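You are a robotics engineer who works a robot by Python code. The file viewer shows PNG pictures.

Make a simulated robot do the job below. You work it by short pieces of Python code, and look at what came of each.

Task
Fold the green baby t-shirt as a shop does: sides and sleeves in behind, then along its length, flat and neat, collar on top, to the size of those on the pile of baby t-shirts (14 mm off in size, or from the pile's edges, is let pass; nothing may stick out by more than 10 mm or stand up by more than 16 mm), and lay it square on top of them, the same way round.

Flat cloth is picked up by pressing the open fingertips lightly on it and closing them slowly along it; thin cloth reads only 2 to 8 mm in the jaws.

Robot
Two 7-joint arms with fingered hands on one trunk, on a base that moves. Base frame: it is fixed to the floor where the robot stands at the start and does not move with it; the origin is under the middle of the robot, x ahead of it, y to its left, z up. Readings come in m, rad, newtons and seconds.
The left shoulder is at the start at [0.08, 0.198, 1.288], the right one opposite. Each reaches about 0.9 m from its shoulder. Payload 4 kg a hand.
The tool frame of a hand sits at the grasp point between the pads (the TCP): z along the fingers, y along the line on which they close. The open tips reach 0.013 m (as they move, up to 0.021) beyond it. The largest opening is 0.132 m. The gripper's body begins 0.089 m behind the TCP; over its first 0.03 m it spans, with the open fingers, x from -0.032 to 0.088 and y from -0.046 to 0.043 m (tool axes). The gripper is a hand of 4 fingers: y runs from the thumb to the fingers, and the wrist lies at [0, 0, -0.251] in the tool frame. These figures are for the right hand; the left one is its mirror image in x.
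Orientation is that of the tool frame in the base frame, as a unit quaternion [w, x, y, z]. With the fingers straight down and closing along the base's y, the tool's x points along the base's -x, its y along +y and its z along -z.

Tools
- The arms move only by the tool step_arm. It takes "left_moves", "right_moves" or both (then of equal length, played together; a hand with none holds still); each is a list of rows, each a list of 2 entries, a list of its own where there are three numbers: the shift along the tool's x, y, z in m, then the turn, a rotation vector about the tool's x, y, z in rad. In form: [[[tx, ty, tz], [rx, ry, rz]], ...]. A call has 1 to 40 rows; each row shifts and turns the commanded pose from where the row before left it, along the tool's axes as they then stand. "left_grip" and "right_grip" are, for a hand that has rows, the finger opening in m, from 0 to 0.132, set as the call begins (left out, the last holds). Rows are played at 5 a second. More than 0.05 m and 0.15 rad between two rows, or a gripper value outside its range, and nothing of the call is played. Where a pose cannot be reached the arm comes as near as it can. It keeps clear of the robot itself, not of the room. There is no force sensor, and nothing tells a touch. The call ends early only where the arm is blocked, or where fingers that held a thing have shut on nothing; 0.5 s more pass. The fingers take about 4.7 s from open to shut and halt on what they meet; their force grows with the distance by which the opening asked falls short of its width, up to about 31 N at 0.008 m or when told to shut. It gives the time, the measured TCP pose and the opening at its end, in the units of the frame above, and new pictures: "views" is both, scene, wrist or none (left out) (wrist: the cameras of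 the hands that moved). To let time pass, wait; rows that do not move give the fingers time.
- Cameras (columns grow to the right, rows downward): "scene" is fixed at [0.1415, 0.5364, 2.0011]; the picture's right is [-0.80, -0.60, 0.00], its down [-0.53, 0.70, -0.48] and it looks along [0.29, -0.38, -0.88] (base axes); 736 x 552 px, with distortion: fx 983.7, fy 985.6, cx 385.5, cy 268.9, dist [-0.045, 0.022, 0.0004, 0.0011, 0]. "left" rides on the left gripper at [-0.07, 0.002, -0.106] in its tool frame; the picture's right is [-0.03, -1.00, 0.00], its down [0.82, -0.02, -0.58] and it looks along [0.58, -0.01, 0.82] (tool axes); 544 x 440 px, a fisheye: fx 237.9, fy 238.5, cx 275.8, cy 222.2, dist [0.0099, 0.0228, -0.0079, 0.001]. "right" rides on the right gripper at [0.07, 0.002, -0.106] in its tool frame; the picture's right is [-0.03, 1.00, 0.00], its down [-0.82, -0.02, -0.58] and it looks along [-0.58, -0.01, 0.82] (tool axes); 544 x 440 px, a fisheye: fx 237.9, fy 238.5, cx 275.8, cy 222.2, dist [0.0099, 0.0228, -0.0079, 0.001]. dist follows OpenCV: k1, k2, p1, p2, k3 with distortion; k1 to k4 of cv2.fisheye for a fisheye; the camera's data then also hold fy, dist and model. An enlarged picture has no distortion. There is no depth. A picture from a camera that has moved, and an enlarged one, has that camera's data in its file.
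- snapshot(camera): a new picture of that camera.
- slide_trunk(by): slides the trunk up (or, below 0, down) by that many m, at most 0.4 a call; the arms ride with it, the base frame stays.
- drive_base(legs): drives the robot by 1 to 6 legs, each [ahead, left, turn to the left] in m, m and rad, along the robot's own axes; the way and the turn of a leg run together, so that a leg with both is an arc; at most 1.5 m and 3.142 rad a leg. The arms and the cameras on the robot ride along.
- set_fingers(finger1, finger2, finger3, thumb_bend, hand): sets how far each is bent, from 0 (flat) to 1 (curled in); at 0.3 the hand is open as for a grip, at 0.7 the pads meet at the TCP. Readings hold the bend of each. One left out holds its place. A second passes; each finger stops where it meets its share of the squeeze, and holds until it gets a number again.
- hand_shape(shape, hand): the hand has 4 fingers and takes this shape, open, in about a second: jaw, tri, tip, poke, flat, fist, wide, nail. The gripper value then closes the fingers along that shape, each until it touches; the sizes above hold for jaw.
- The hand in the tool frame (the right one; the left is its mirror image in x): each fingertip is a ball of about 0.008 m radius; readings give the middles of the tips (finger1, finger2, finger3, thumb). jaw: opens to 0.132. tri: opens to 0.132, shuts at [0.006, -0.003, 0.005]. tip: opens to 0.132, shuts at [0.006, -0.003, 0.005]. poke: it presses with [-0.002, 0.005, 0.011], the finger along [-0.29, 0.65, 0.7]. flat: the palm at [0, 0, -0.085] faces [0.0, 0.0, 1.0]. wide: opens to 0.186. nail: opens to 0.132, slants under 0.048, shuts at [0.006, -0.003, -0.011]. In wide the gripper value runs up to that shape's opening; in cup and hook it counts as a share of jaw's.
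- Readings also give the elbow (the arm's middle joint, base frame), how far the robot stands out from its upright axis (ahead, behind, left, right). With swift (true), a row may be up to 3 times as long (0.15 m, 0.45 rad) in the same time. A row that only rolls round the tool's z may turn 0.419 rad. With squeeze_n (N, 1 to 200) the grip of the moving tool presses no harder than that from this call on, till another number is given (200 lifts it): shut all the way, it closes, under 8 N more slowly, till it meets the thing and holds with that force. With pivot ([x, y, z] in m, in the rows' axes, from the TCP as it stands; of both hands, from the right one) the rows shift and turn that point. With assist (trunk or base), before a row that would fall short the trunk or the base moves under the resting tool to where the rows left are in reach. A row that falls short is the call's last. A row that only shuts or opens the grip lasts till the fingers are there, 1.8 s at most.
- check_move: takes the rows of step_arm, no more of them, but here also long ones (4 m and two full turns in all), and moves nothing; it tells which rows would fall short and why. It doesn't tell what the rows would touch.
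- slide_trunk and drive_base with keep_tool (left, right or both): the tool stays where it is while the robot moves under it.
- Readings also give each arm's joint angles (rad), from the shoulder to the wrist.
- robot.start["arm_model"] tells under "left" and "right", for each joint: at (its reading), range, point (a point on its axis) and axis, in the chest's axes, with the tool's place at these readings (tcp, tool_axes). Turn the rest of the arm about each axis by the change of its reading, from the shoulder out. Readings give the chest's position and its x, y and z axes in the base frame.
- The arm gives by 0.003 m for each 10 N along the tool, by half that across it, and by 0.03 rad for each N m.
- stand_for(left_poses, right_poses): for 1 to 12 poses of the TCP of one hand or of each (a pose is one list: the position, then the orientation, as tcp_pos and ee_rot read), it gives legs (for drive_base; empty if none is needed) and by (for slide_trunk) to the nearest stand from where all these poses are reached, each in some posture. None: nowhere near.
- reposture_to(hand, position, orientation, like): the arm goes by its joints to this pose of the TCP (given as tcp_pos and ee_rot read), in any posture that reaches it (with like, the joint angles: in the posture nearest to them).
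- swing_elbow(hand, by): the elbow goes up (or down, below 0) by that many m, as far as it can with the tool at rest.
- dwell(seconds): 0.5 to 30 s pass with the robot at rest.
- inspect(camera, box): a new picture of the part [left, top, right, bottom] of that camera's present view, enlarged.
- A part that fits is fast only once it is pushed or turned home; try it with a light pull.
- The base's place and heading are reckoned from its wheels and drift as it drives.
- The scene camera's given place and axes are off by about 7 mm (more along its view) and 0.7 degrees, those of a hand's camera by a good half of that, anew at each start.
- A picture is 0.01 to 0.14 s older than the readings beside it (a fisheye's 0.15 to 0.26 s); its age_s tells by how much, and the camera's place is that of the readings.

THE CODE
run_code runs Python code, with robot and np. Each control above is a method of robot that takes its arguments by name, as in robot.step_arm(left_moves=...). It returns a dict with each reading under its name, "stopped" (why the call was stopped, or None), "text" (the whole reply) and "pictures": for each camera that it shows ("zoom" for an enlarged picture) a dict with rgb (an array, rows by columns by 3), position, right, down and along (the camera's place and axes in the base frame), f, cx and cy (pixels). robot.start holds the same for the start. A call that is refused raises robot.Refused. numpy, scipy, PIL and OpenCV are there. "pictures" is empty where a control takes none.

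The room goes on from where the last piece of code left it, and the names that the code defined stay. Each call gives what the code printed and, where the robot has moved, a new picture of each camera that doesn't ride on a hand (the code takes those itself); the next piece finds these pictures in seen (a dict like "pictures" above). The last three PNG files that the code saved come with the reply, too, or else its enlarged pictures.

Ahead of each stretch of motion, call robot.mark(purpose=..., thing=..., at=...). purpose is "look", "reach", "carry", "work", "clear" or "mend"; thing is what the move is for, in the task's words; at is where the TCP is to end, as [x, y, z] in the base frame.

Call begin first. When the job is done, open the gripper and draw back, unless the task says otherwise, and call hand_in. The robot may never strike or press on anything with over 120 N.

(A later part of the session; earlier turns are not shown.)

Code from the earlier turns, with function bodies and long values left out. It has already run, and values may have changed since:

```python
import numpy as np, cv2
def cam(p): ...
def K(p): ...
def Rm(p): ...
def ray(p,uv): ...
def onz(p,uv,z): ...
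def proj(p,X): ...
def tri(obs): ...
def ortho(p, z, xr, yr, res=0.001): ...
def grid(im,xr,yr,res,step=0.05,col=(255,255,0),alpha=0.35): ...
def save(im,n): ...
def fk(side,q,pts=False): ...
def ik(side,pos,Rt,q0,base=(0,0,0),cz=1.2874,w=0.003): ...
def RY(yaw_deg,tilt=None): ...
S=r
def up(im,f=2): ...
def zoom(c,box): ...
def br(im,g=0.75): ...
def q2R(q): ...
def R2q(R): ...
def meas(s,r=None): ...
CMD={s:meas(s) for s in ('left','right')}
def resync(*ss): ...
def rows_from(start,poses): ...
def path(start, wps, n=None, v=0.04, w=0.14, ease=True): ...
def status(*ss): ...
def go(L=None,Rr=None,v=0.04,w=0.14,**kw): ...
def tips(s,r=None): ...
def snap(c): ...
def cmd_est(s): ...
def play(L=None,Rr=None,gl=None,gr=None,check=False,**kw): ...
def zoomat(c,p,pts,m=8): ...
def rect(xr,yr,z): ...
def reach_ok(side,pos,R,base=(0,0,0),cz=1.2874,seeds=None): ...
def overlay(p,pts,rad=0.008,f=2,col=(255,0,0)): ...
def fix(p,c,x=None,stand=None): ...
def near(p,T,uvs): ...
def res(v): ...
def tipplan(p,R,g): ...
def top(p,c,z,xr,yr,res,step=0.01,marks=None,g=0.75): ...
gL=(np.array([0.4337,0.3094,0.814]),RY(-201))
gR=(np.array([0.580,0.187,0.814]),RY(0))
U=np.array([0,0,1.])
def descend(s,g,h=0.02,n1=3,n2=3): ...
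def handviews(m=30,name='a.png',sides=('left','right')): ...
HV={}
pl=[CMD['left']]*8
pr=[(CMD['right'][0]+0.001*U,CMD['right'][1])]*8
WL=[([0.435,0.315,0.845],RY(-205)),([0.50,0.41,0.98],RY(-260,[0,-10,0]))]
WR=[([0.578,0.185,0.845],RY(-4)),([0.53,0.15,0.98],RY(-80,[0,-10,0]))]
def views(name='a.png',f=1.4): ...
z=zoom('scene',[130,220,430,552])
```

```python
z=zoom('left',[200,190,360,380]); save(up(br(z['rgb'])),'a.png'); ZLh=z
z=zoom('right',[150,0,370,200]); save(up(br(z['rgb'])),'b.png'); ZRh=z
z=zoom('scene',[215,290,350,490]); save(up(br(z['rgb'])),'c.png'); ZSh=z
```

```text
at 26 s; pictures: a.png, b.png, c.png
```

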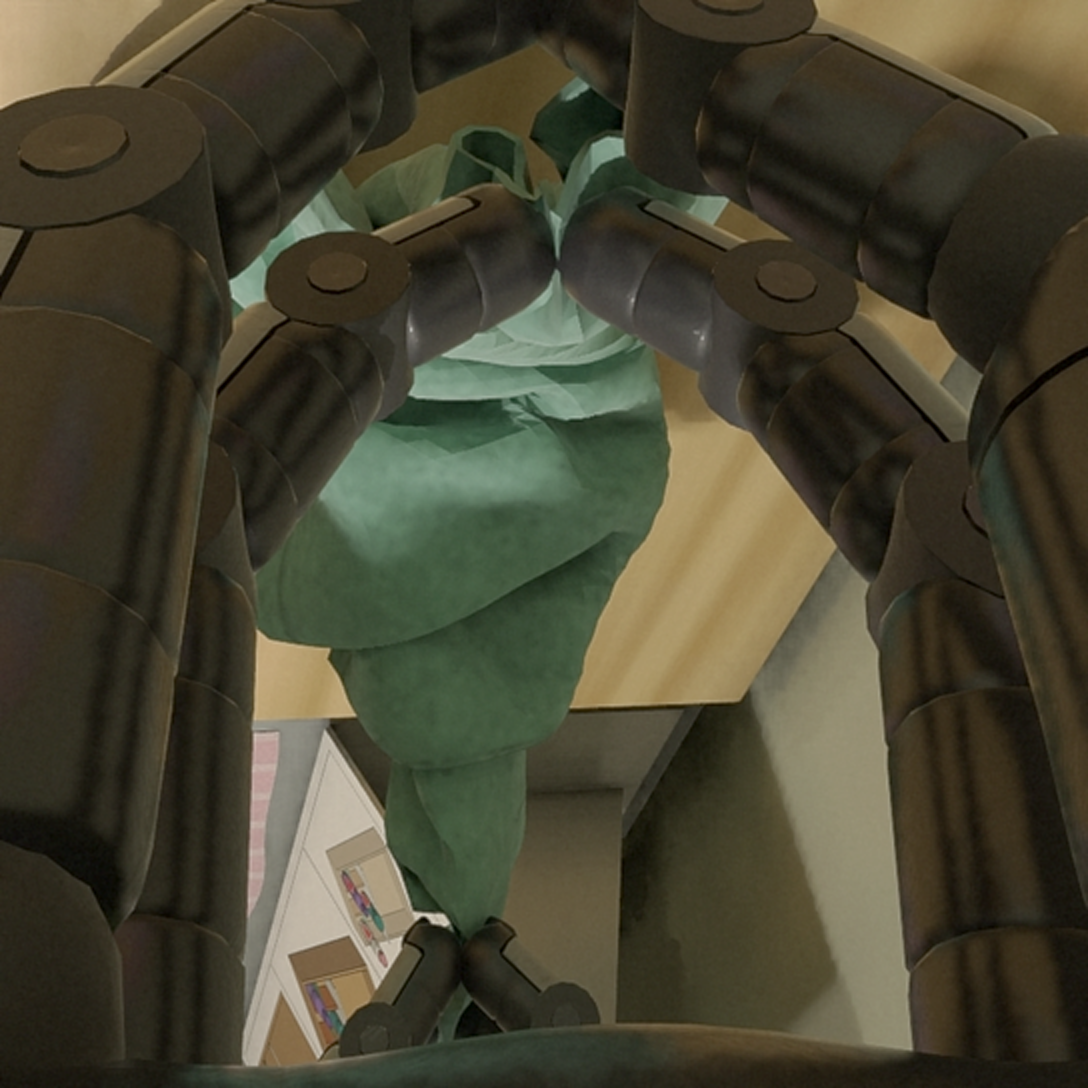

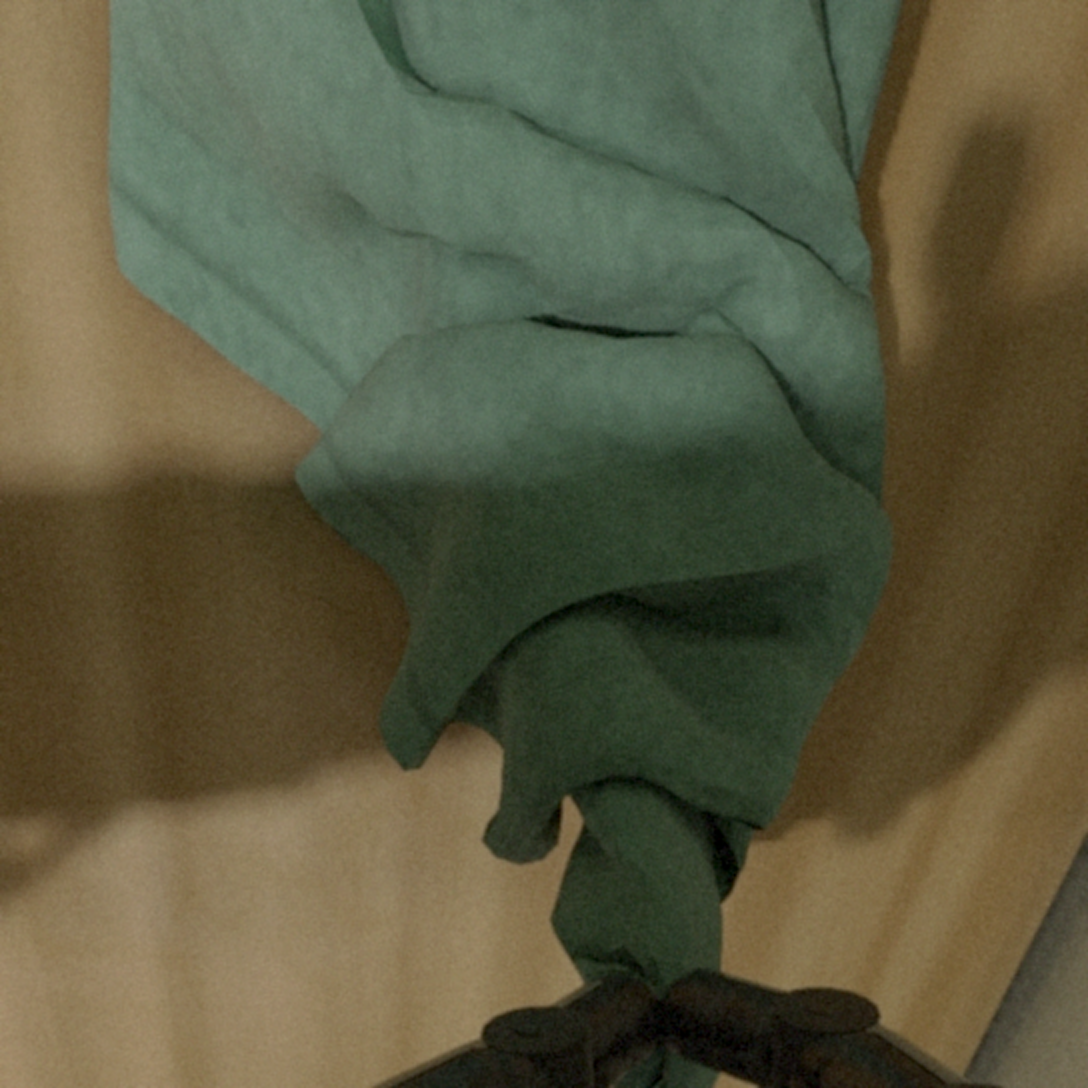

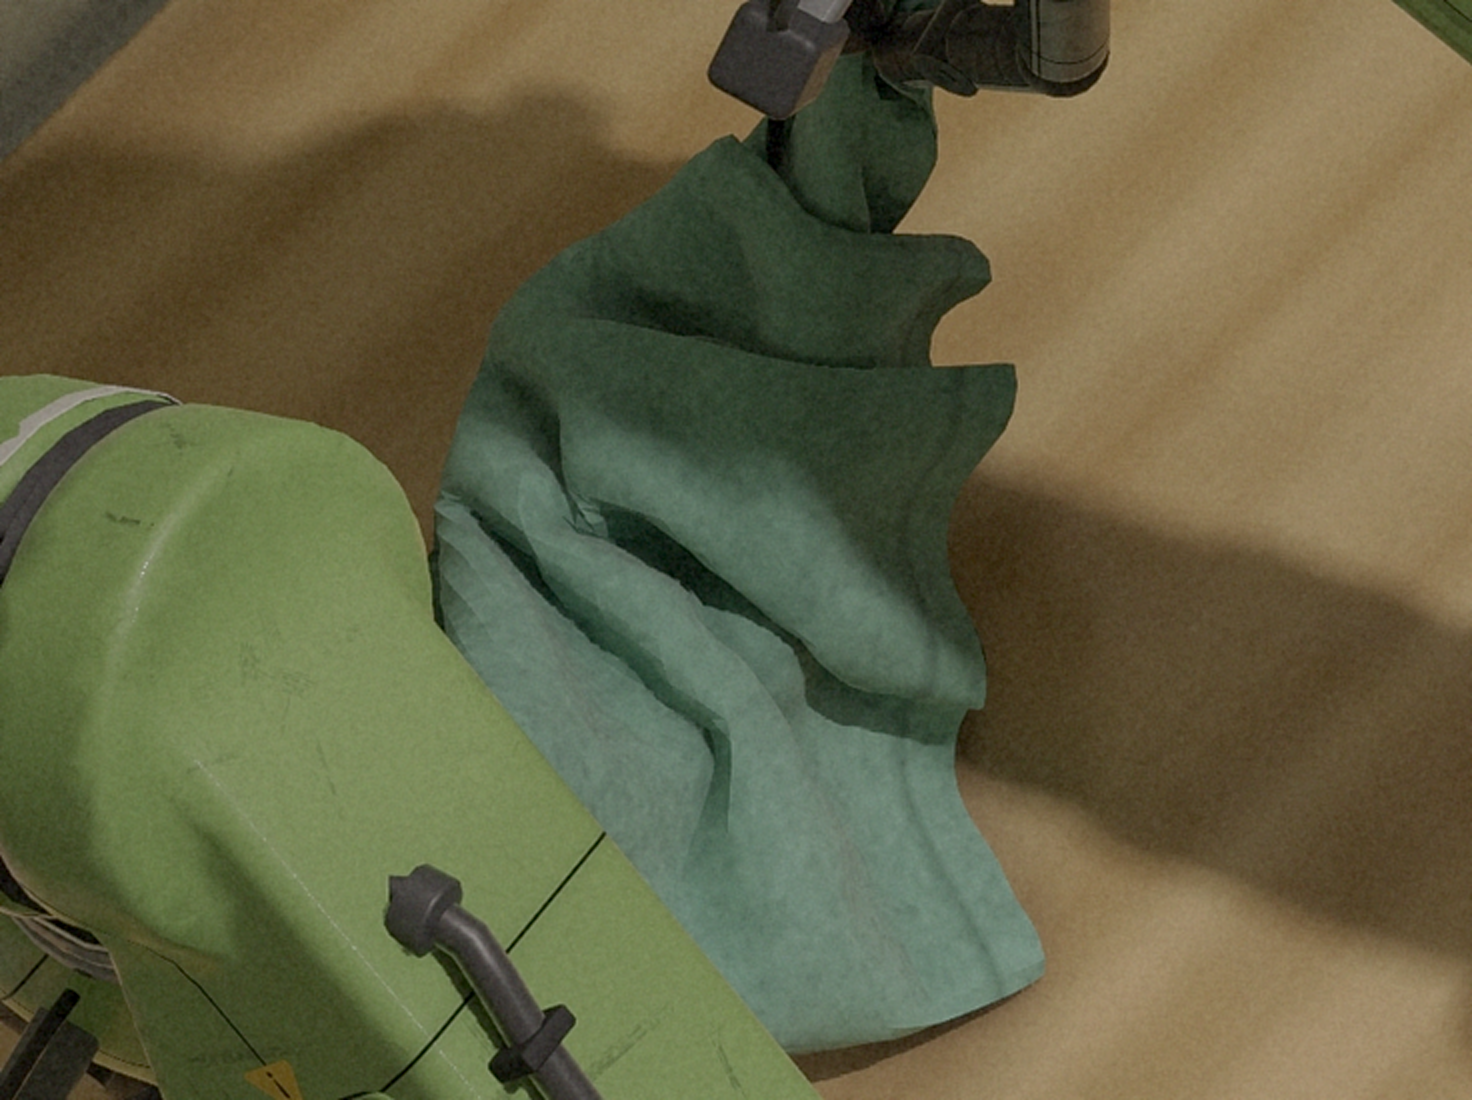

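```python
resync()
WL=[([0.535,0.43,0.91],RY(-268,[0,-6,0])),([0.61,0.445,0.835],RY(-270))]
WR=[([0.55,0.125,0.91],RY(-88,[0,-6,0])),([0.61,0.11,0.835],RY(-90))]
robot.mark(purpose='work',thing='green baby t-shirt (lay down, hem spread)',at=WL[-1][0])
go(L=WL,Rr=WR,v=0.022)
views()
z=zoom('scene',[130,220,430,552]); save(up(br(z['rgb'])),'b.png')
```

```text
t=29.1 left: p=[0.6101, 0.444, 0.8343] err_mm=[0.1, -1.0, -0.7] rot_err=[-0.004, 0.007, -0.0] gap=0.0 bend=[0.7, 0.7, 0.7, 0.7]
t=29.1 right: p=[0.6103, 0.1108, 0.8346] err_mm=[0.3, 0.8, -0.4] rot_err=[0.006, 0.003, -0.006] gap=0.0 bend=[0.68, 0.7, 0.7, 0.7]
at 31 s; pictures: scene, a.png, b.png
```

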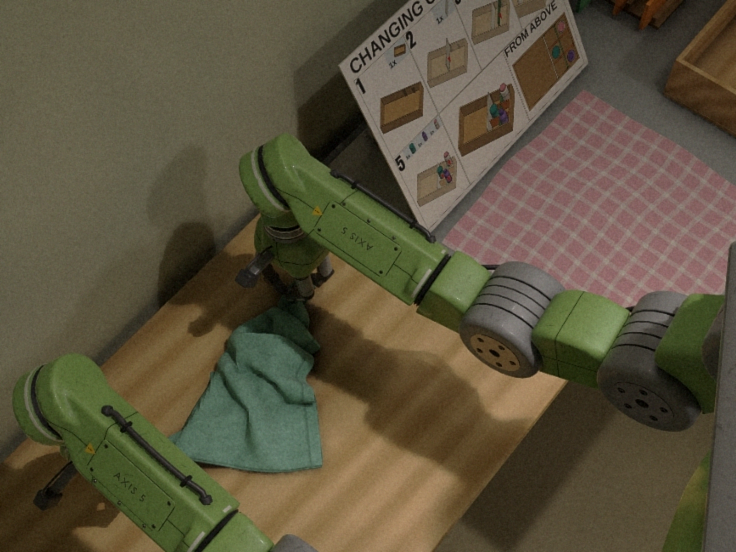

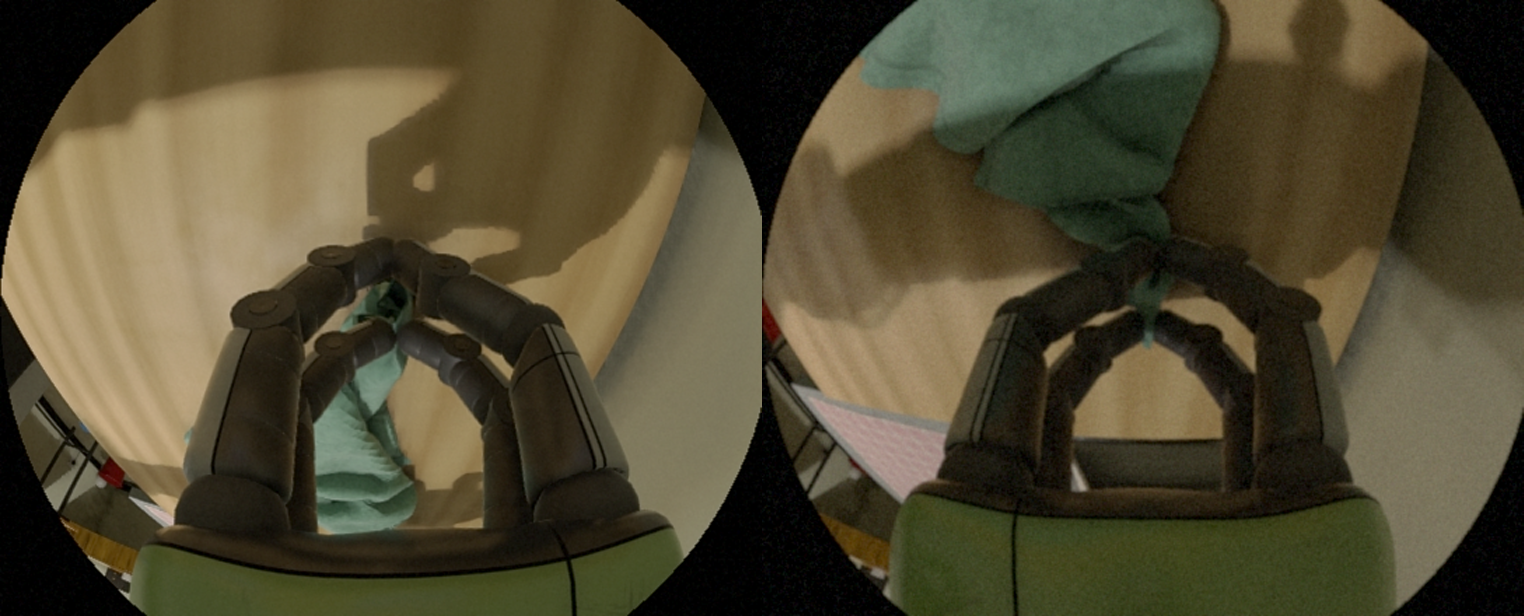

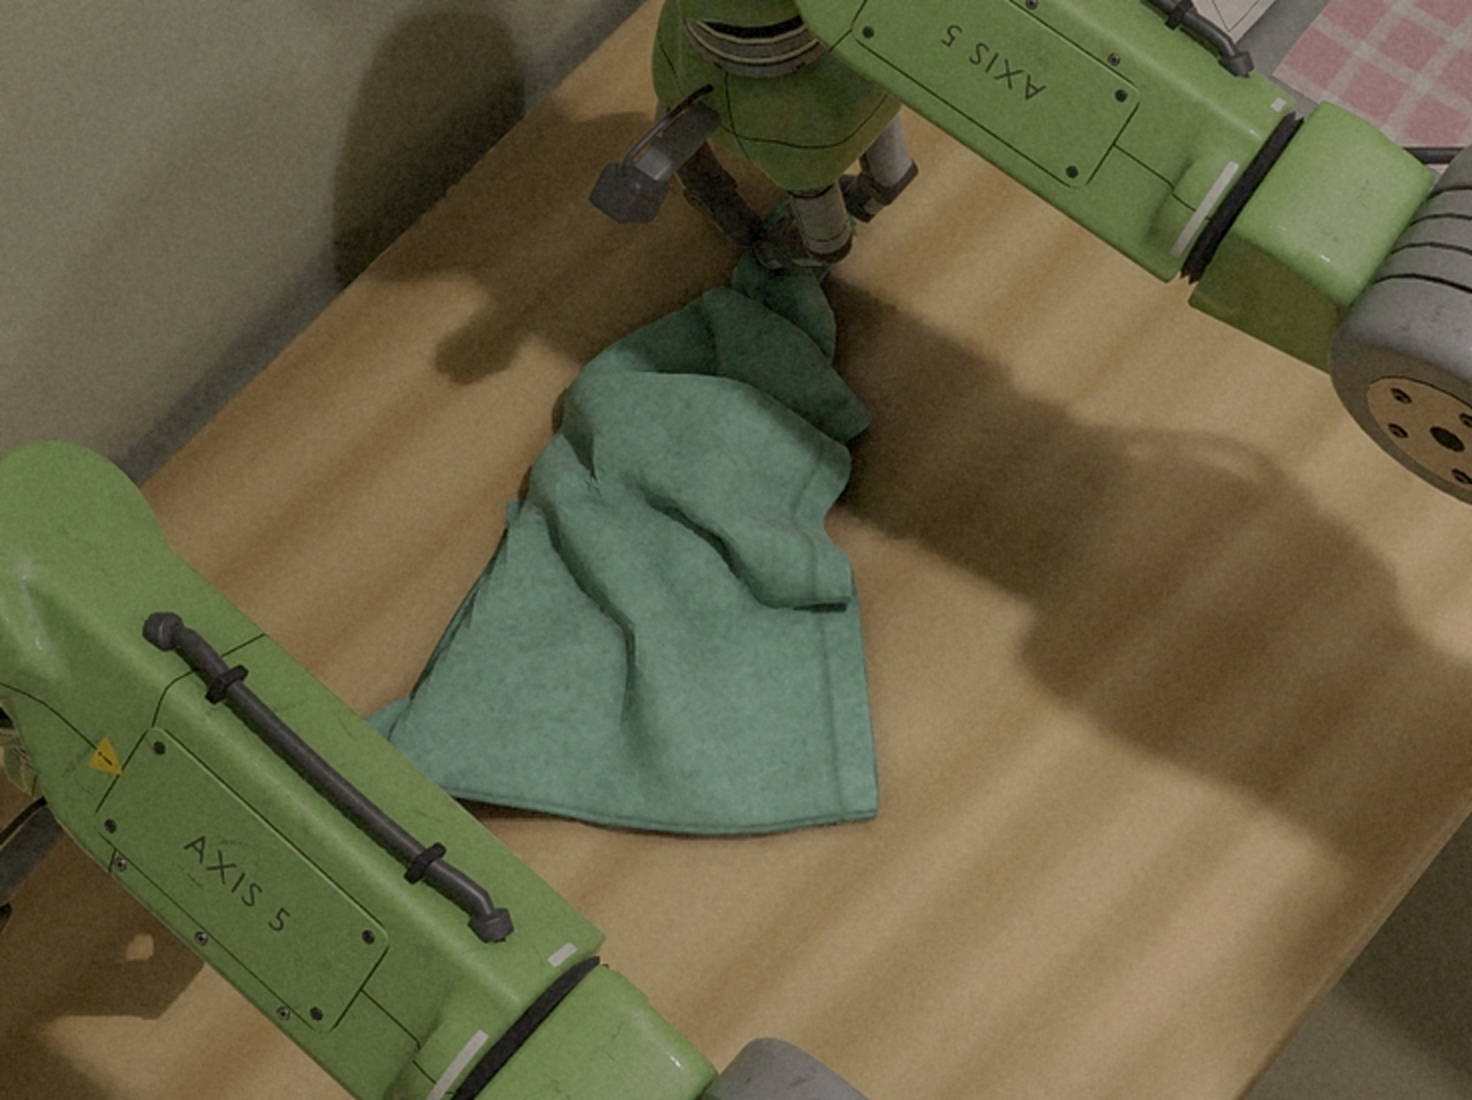

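```python
ZS2=zoom('scene',[165,290,345,480]); 
pr=snap('right'); ZR5=zoom('right',[60,0,330,180])
xr=(0.38,0.68);yr=(0.08,0.44);res=0.0005
a=top(ZS2,'scene',0.81,xr,yr,res,0.02); b=top(ZR5,'right',0.81,xr,yr,res,0.02)
save(np.hstack([a,b]),'a.png'); save(up(br(ZS2['rgb'])),'b.png'); save(up(br(ZR5['rgb'],0.6)),'c.png')
```

```text
at 34 s; pictures: a.png, b.png, c.png
```

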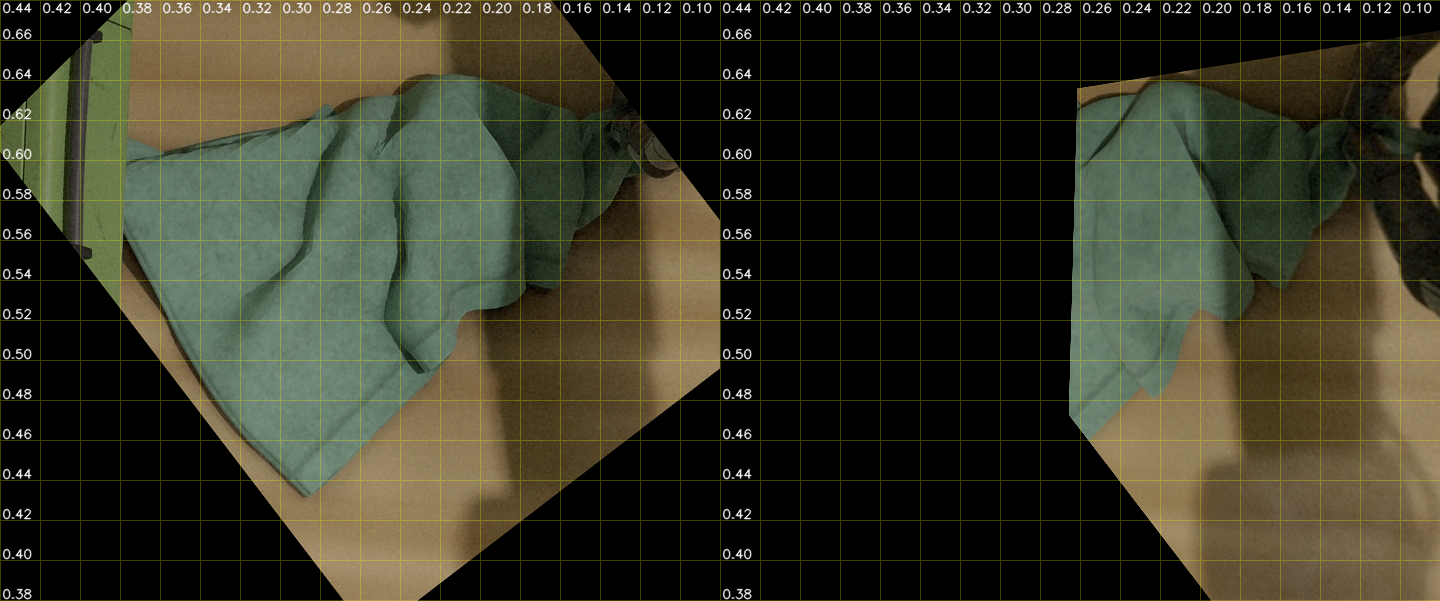

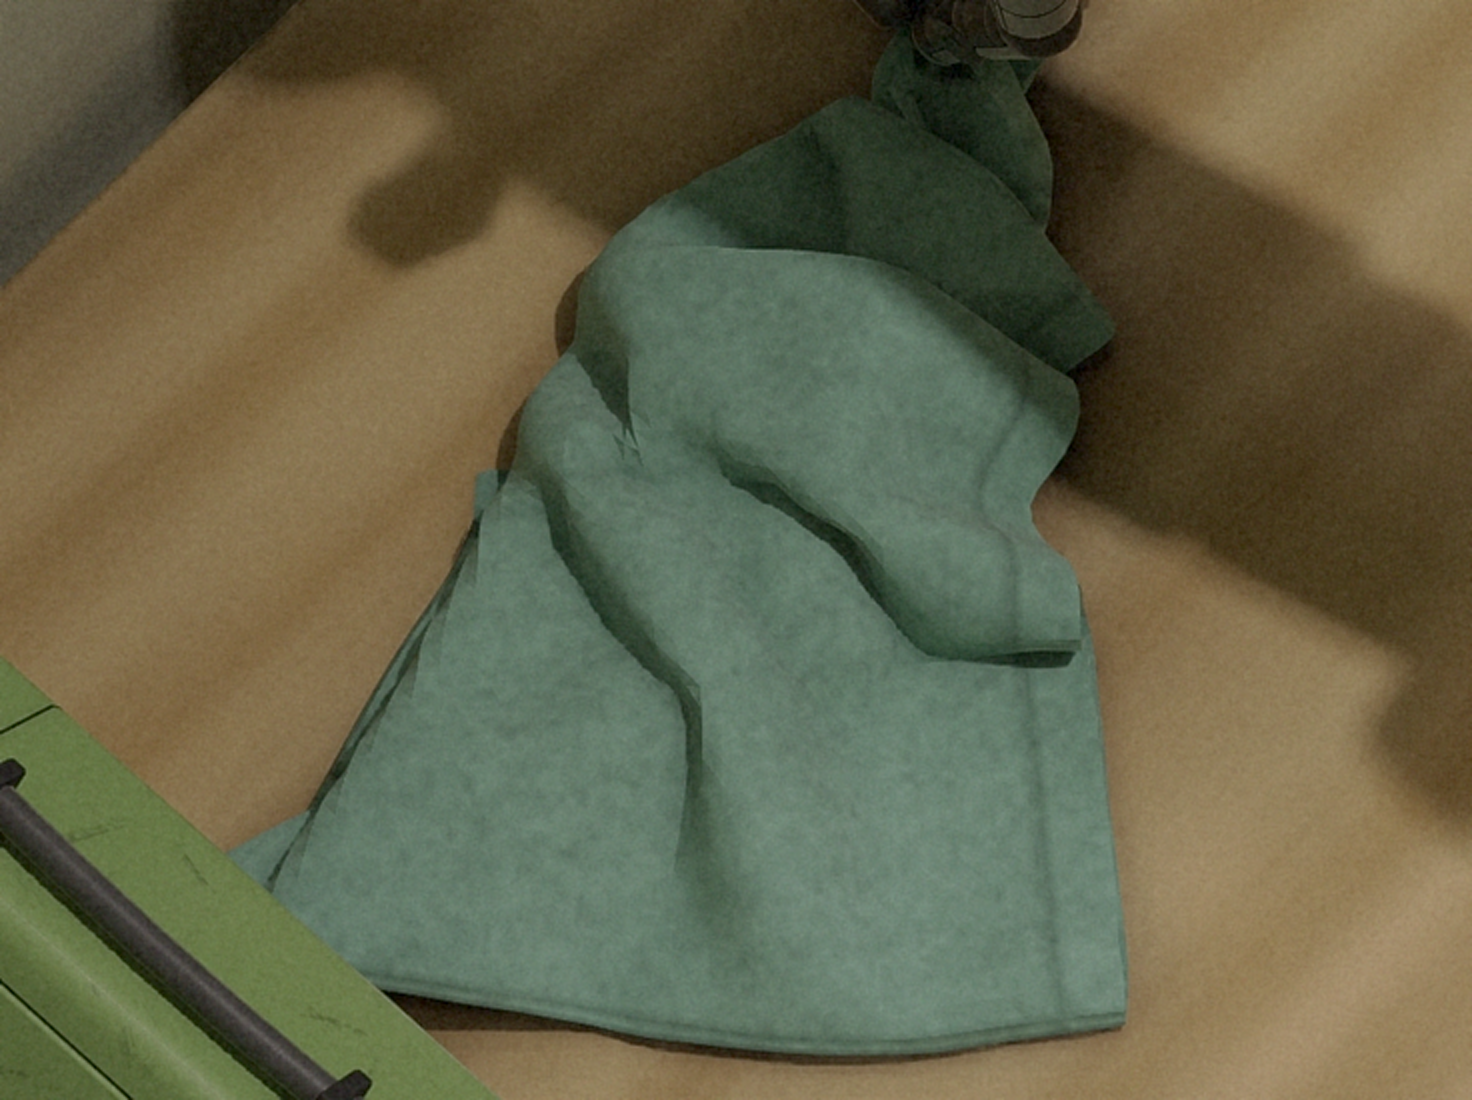

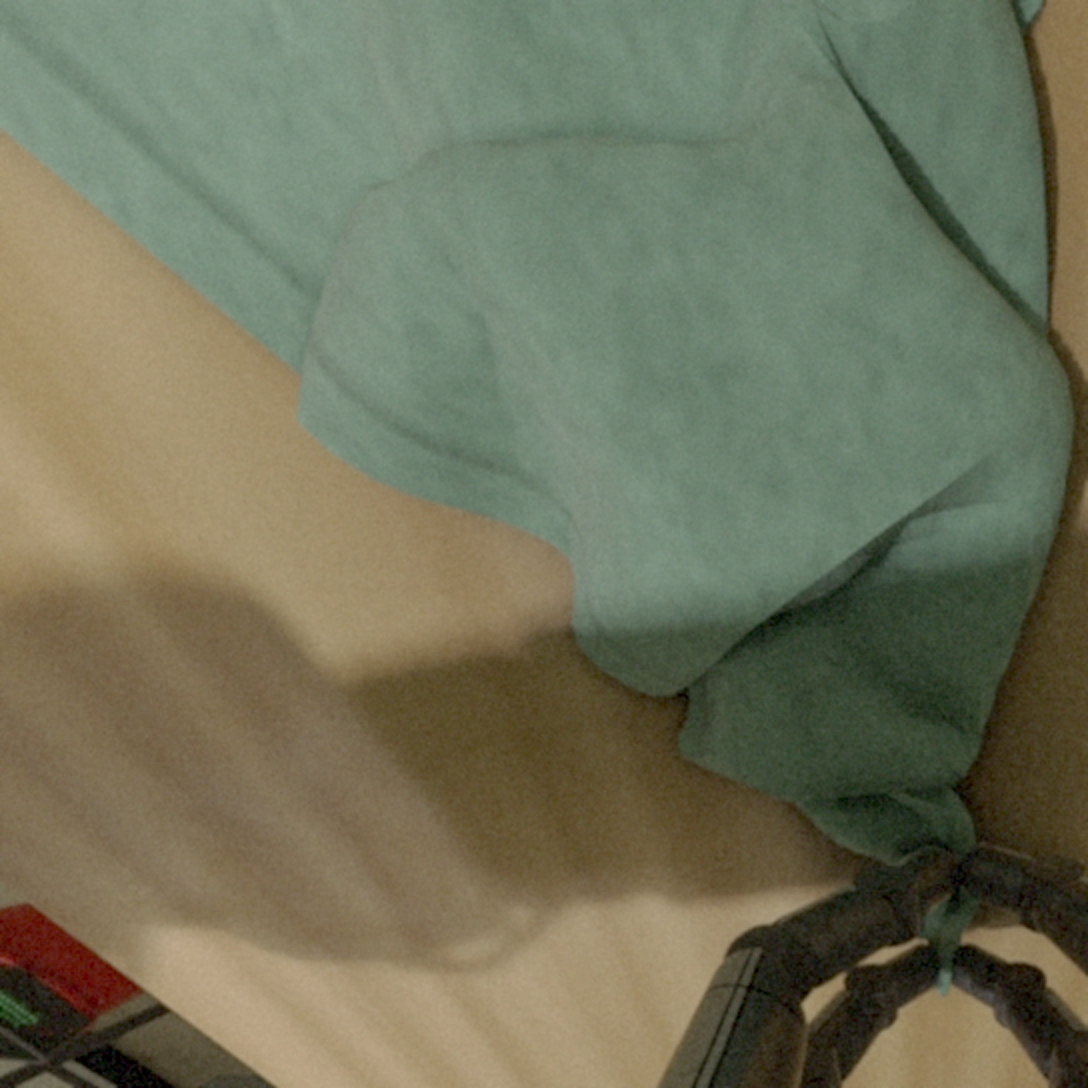

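```python
resync()
robot.mark(purpose='clear',thing='green baby t-shirt (let go of the sleeves)',at=[0.61,0.444,0.835])
play([CMD['left']]*5,[CMD['right']]*5,gl=0.045,gr=0.045)
WL=[([0.60,0.44,0.875],RY(-268)),([0.445,0.30,0.90],RY(-227))]
WR=[([0.605,0.105,0.875],RY(-90)),([0.53,0.125,0.90],RY(-90))]
robot.mark(purpose='reach',thing='green baby t-shirt (hem corners)',at=WL[-1][0])
go(L=WL,Rr=WR,v=0.035)
views()
PR6=HV['right'][0]; PL6=HV['left'][0]
ZR6=zoomat('right',fix(PR6,'right'),rect((0.48,0.64),(0.10,0.24),0.81)); save(up(br(ZR6['rgb'],0.6)),'b.png')
ZS3=zoom('scene',[230,280,345,400]); save(up(br(ZS3['rgb'],0.6)),'c.png')
```

```text
t=35.9 left: p=[0.6097, 0.4441, 0.8344] err_mm=[-0.4, 0.1, 0.1] rot_err=[0.001, -0.004, 0.0] gap=0.0456 bend=[0.57, 0.56, 0.56, 0.56]
t=35.9 right: p=[0.61, 0.1107, 0.8348] err_mm=[-0.3, -0.1, 0.2] rot_err=[-0.001, -0.001, 0.003] gap=0.046 bend=[0.57, 0.56, 0.56, 0.56]
t=38.2 left: p=[0.444, 0.3002, 0.8991] err_mm=[-1.0, 0.2, -0.9] rot_err=[0.005, -0.009, -0.001] gap=0.0456 bend=[0.57, 0.56, 0.56, 0.56]
t=38.2 right: p=[0.5293, 0.1245, 0.9005] err_mm=[-0.7, -0.5, 0.5] rot_err=[-0.001, -0.004, 0.006] gap=0.046 bend=[0.56, 0.56, 0.56, 0.56]
at 38 s; pictures: scene, a.png, b.png, c.png
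```

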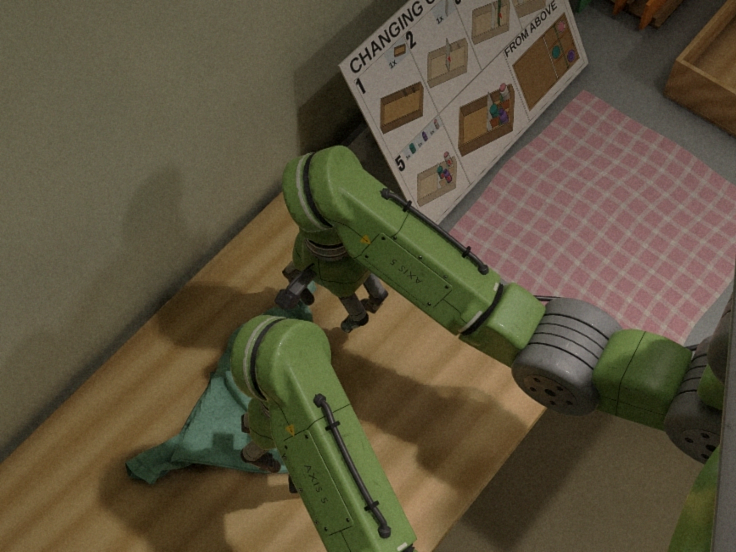

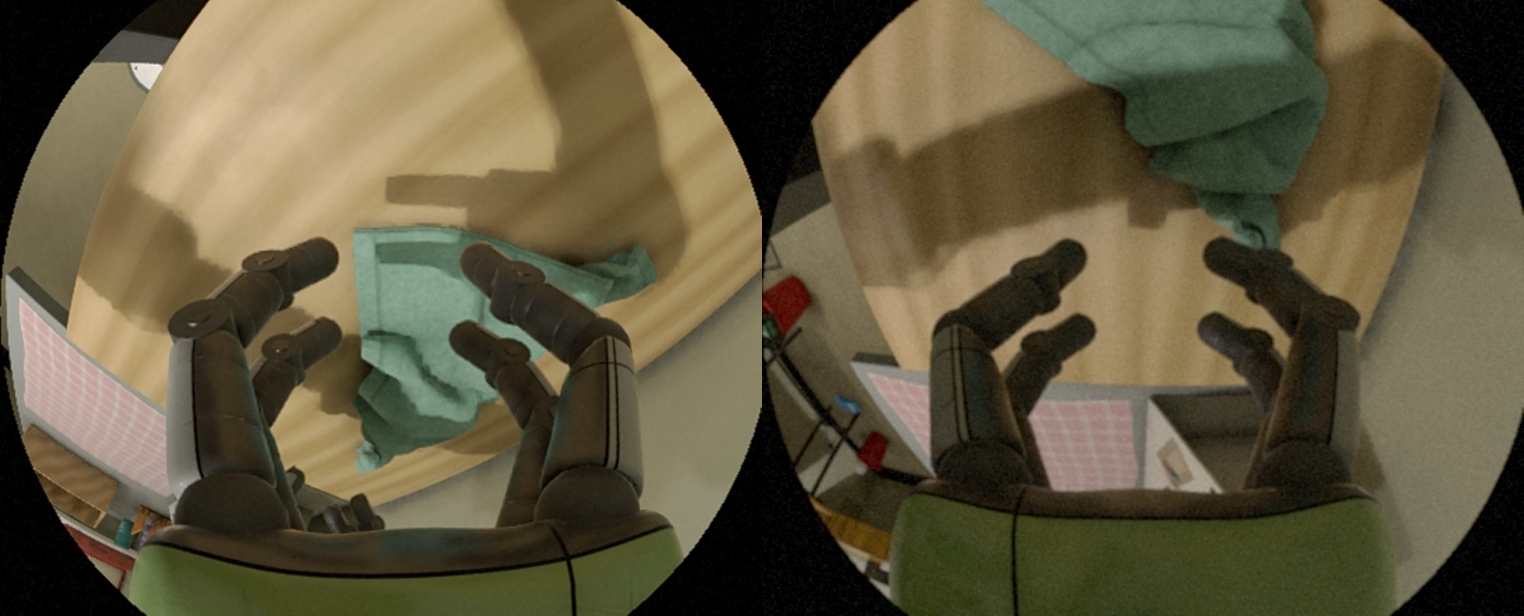

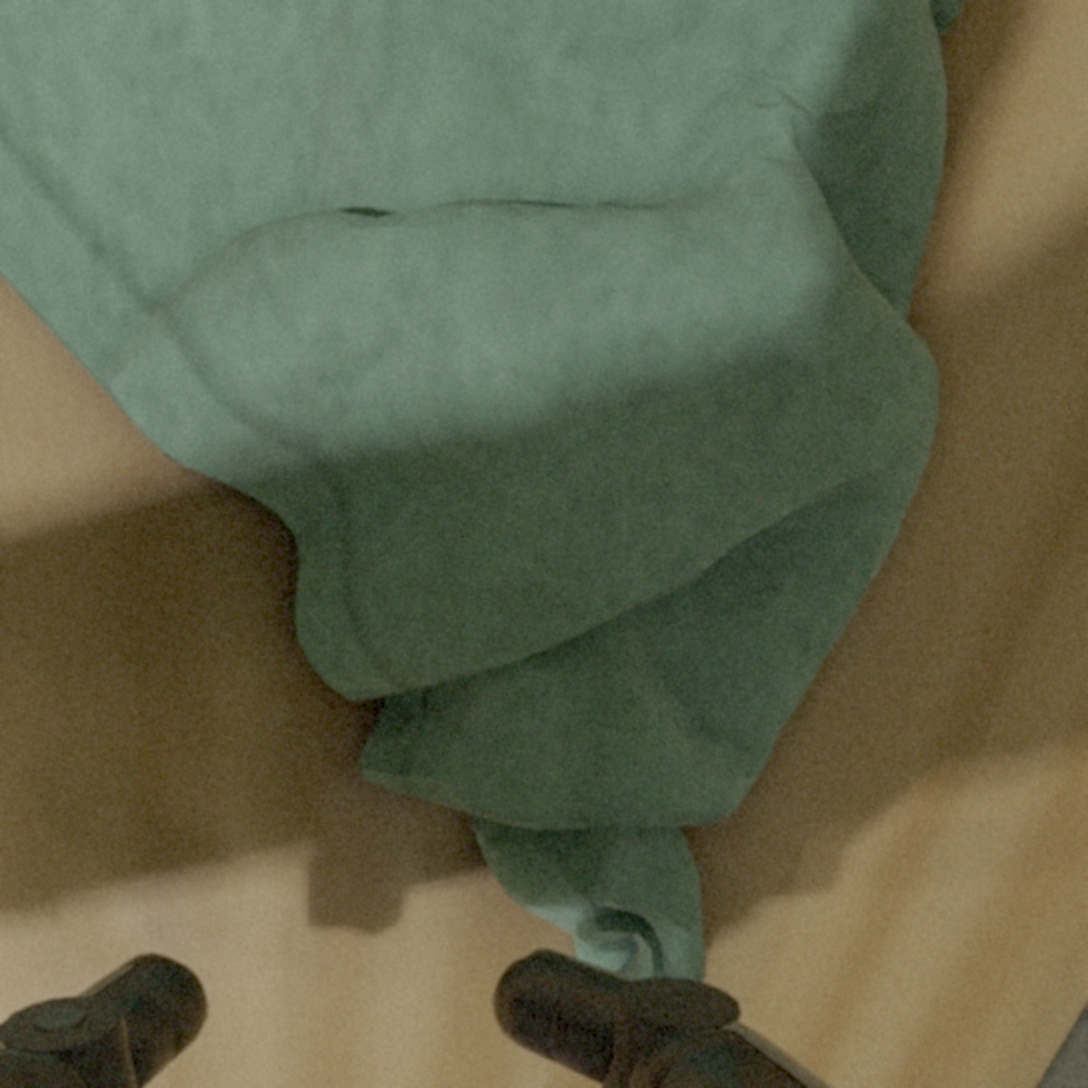

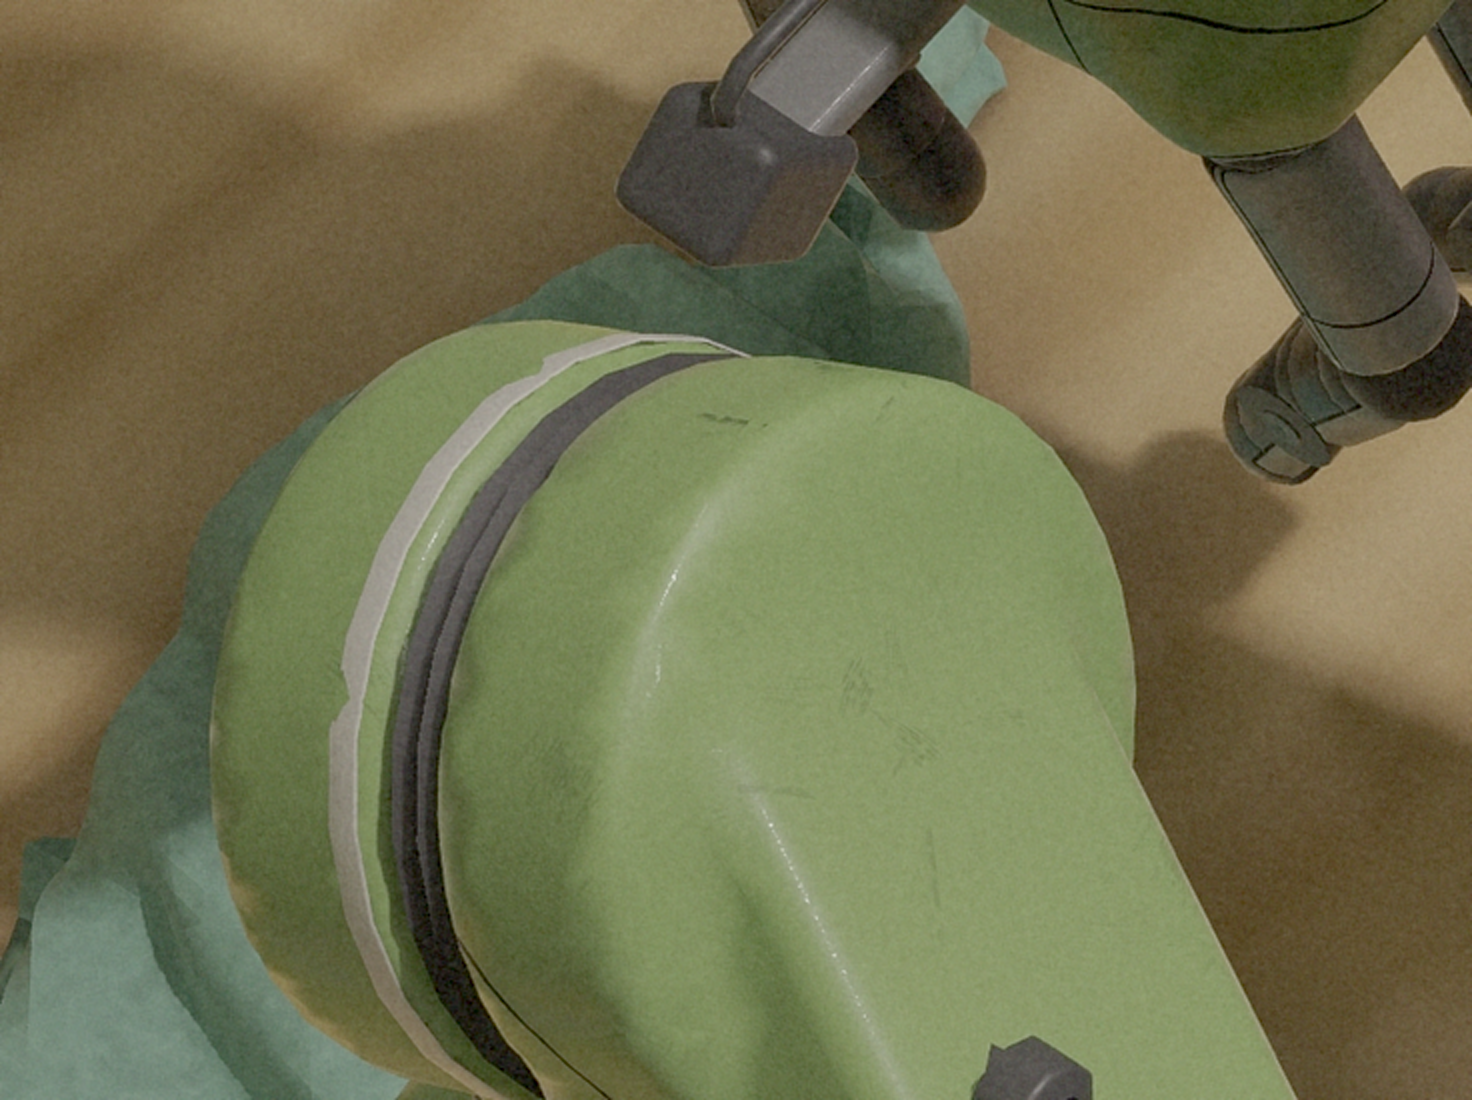

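```python
ZL6=zoomat('left',fix(PL6,'left'),rect((0.49,0.58),(0.13,0.22),0.81),m=5); save(up(br(ZL6['rgb'],0.6)),'a.png')
ZL7=zoomat('left',fix(PL6,'left'),rect((0.40,0.50),(0.23,0.35),0.805),m=5)
ZR7=zoomat('right',fix(PR6,'right'),rect((0.51,0.59),(0.13,0.21),0.81),m=5); save(up(br(ZR7['rgb'],0.5)),'b.png')
a=top(ZL7,'left',0.805,(0.40,0.50),(0.23,0.35),0.0002); b=top(ZR7,'right',0.808,(0.50,0.60),(0.11,0.23),0.0002,g=0.5)
save(np.hstack([a,b]),'c.png')
```

```text
at 38 s; pictures: a.png, b.png, c.png
```

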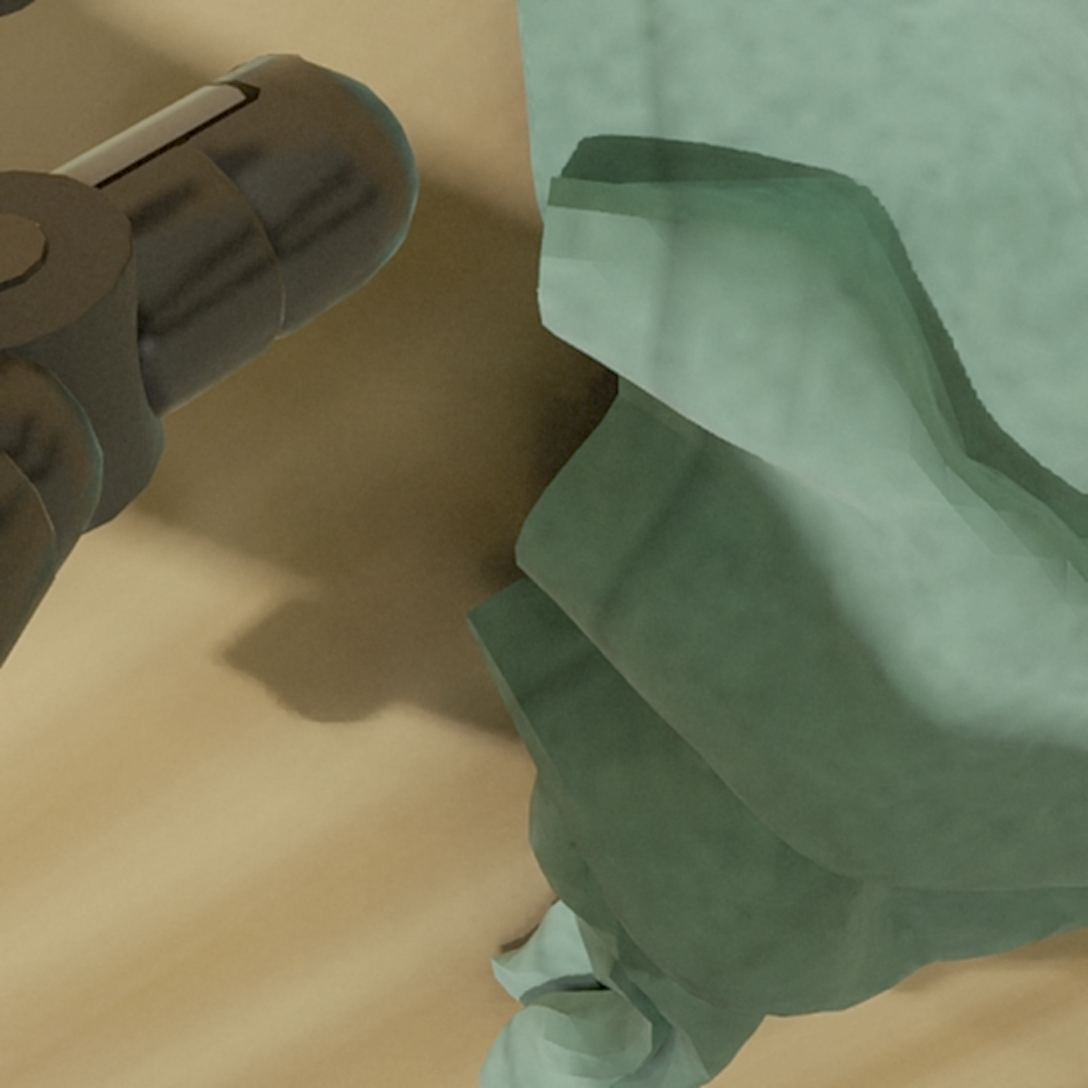

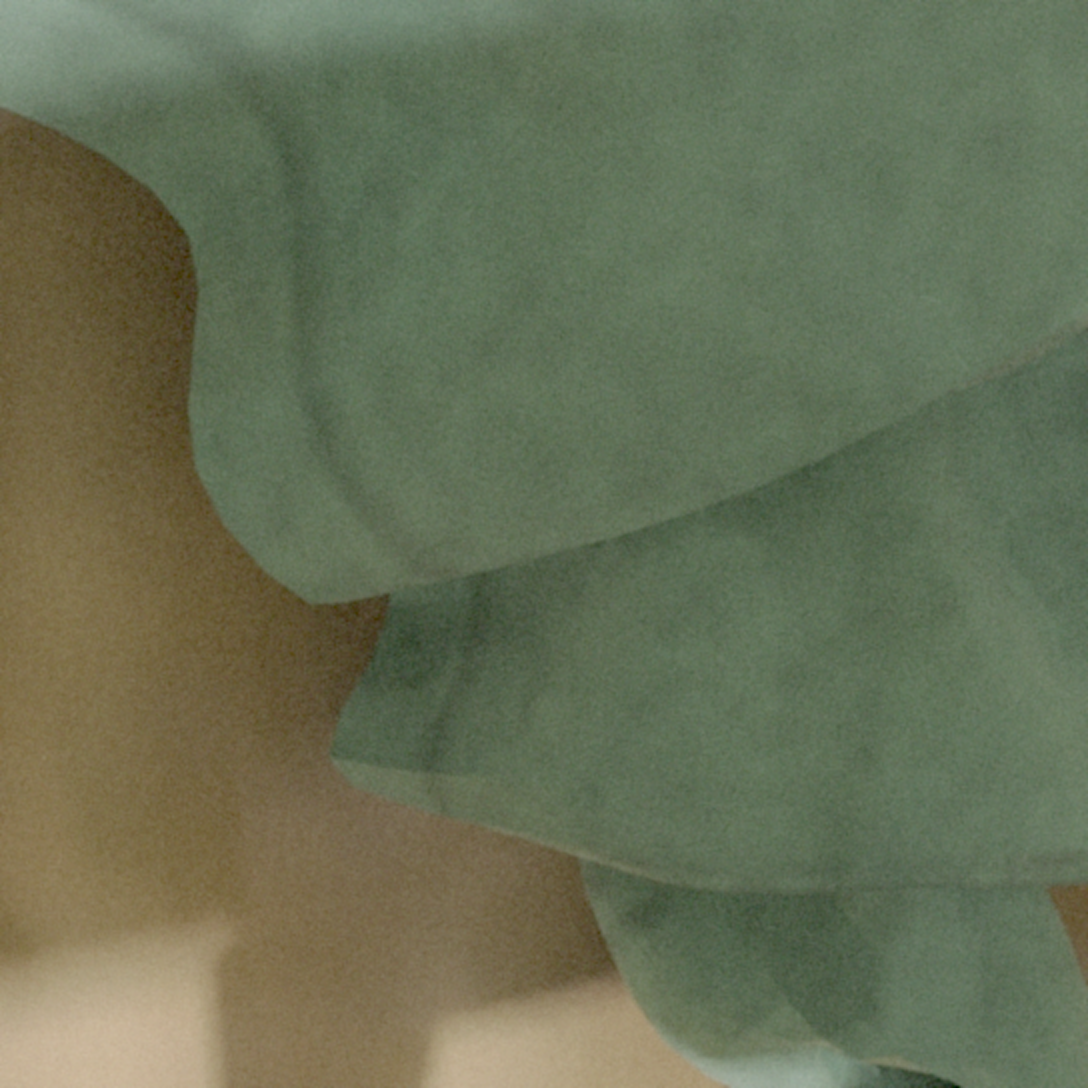

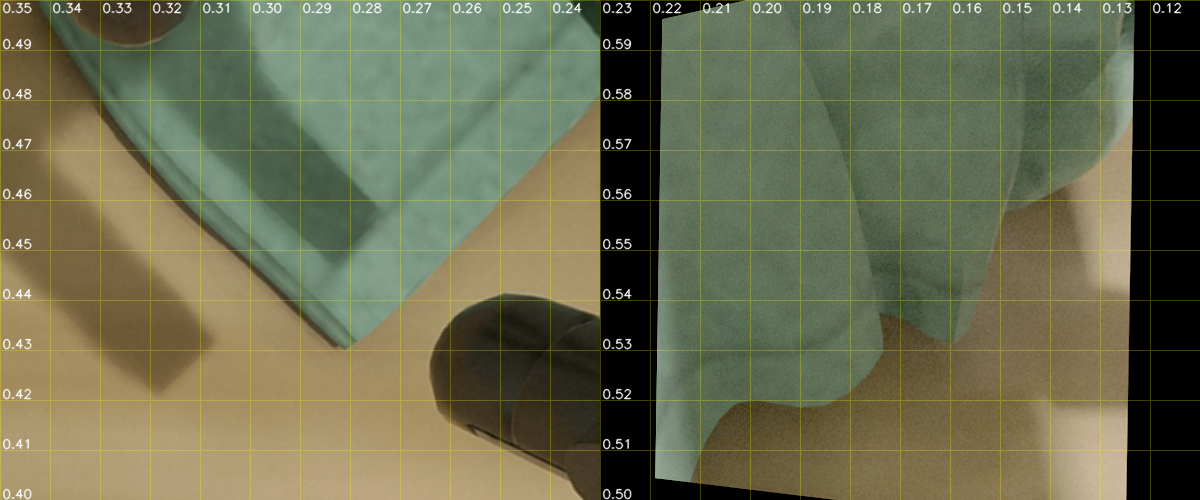

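```python
def T3(*obs): return tri([(fix(p,c),np.array(uv)/2-0.25) for p,c,uv in obs])
print('corner',T3((ZL6,'left',(470,612)),(ZR7,'right',(332,756))))
print('pleat tip',T3((ZL6,'left',(517,560)),(ZR7,'right',(240,545))))
print('corner w scene',T3((ZL6,'left',(470,612)),(ZS2,'scene',(1112,338))))
def edgegrip(e,n,out=0.011,inn=0.036):
    # e: point of the edge, n: unit inward normal; gives TCP xy and opening
    e=np.array(e);n=np.array(n)/np.linalg.norm(n)
    return e+n*(inn-out)/2, inn+out-0.016
c,g=edgegrip([0.4302+0.026*0.70,0.2815-0.026*0.71],[0.71,0.70]); print(c,g)
gL=(np.r_[c,0.815],RY(-225.5))
gR=(np.array([0.538,0.1485,0.816]),RY(-92))
a=top(ZL7,'left',0.805,(0.40,0.50),(0.21,0.33),0.0002,marks=tipplan(*gL,g)); b=top(ZR7,'right',0.808,(0.50,0.60),(0.11,0.23),0.0002,g=0.5,marks=tipplan(*gR,0.024))
save(np.hstack([a,b]),'c.png')
resync()
print(play(descend('left',gL),descend('right',gR),check=True)['text'])
```

```text
corner (array([0.532, 0.161, 0.811]), [0.001010599961718551, 0.0010105999617185334])
pleat tip (array([0.524, 0.18 , 0.819]), [0.0009009922216720701, 0.0009009922216721265])
corner w scene (array([0.533, 0.164, 0.812]), [0.0016144637641509866, 0.0016144637641511118])
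[0.457 0.272] 0.031
every row is in reach
left fingertips at the last pose, as now bent (base frame): [[0.423, 0.263, 0.81], [0.447, 0.237, 0.81], [0.492, 0.28, 0.809], [0.466, 0.305, 0.809]]
right fingertips at the last pose, as now bent (base frame): [[0.569, 0.166, 0.81], [0.569, 0.13, 0.81], [0.507, 0.132, 0.811], [0.508, 0.169, 0.811]]
at 38 s; pictures: scene, c.png
```

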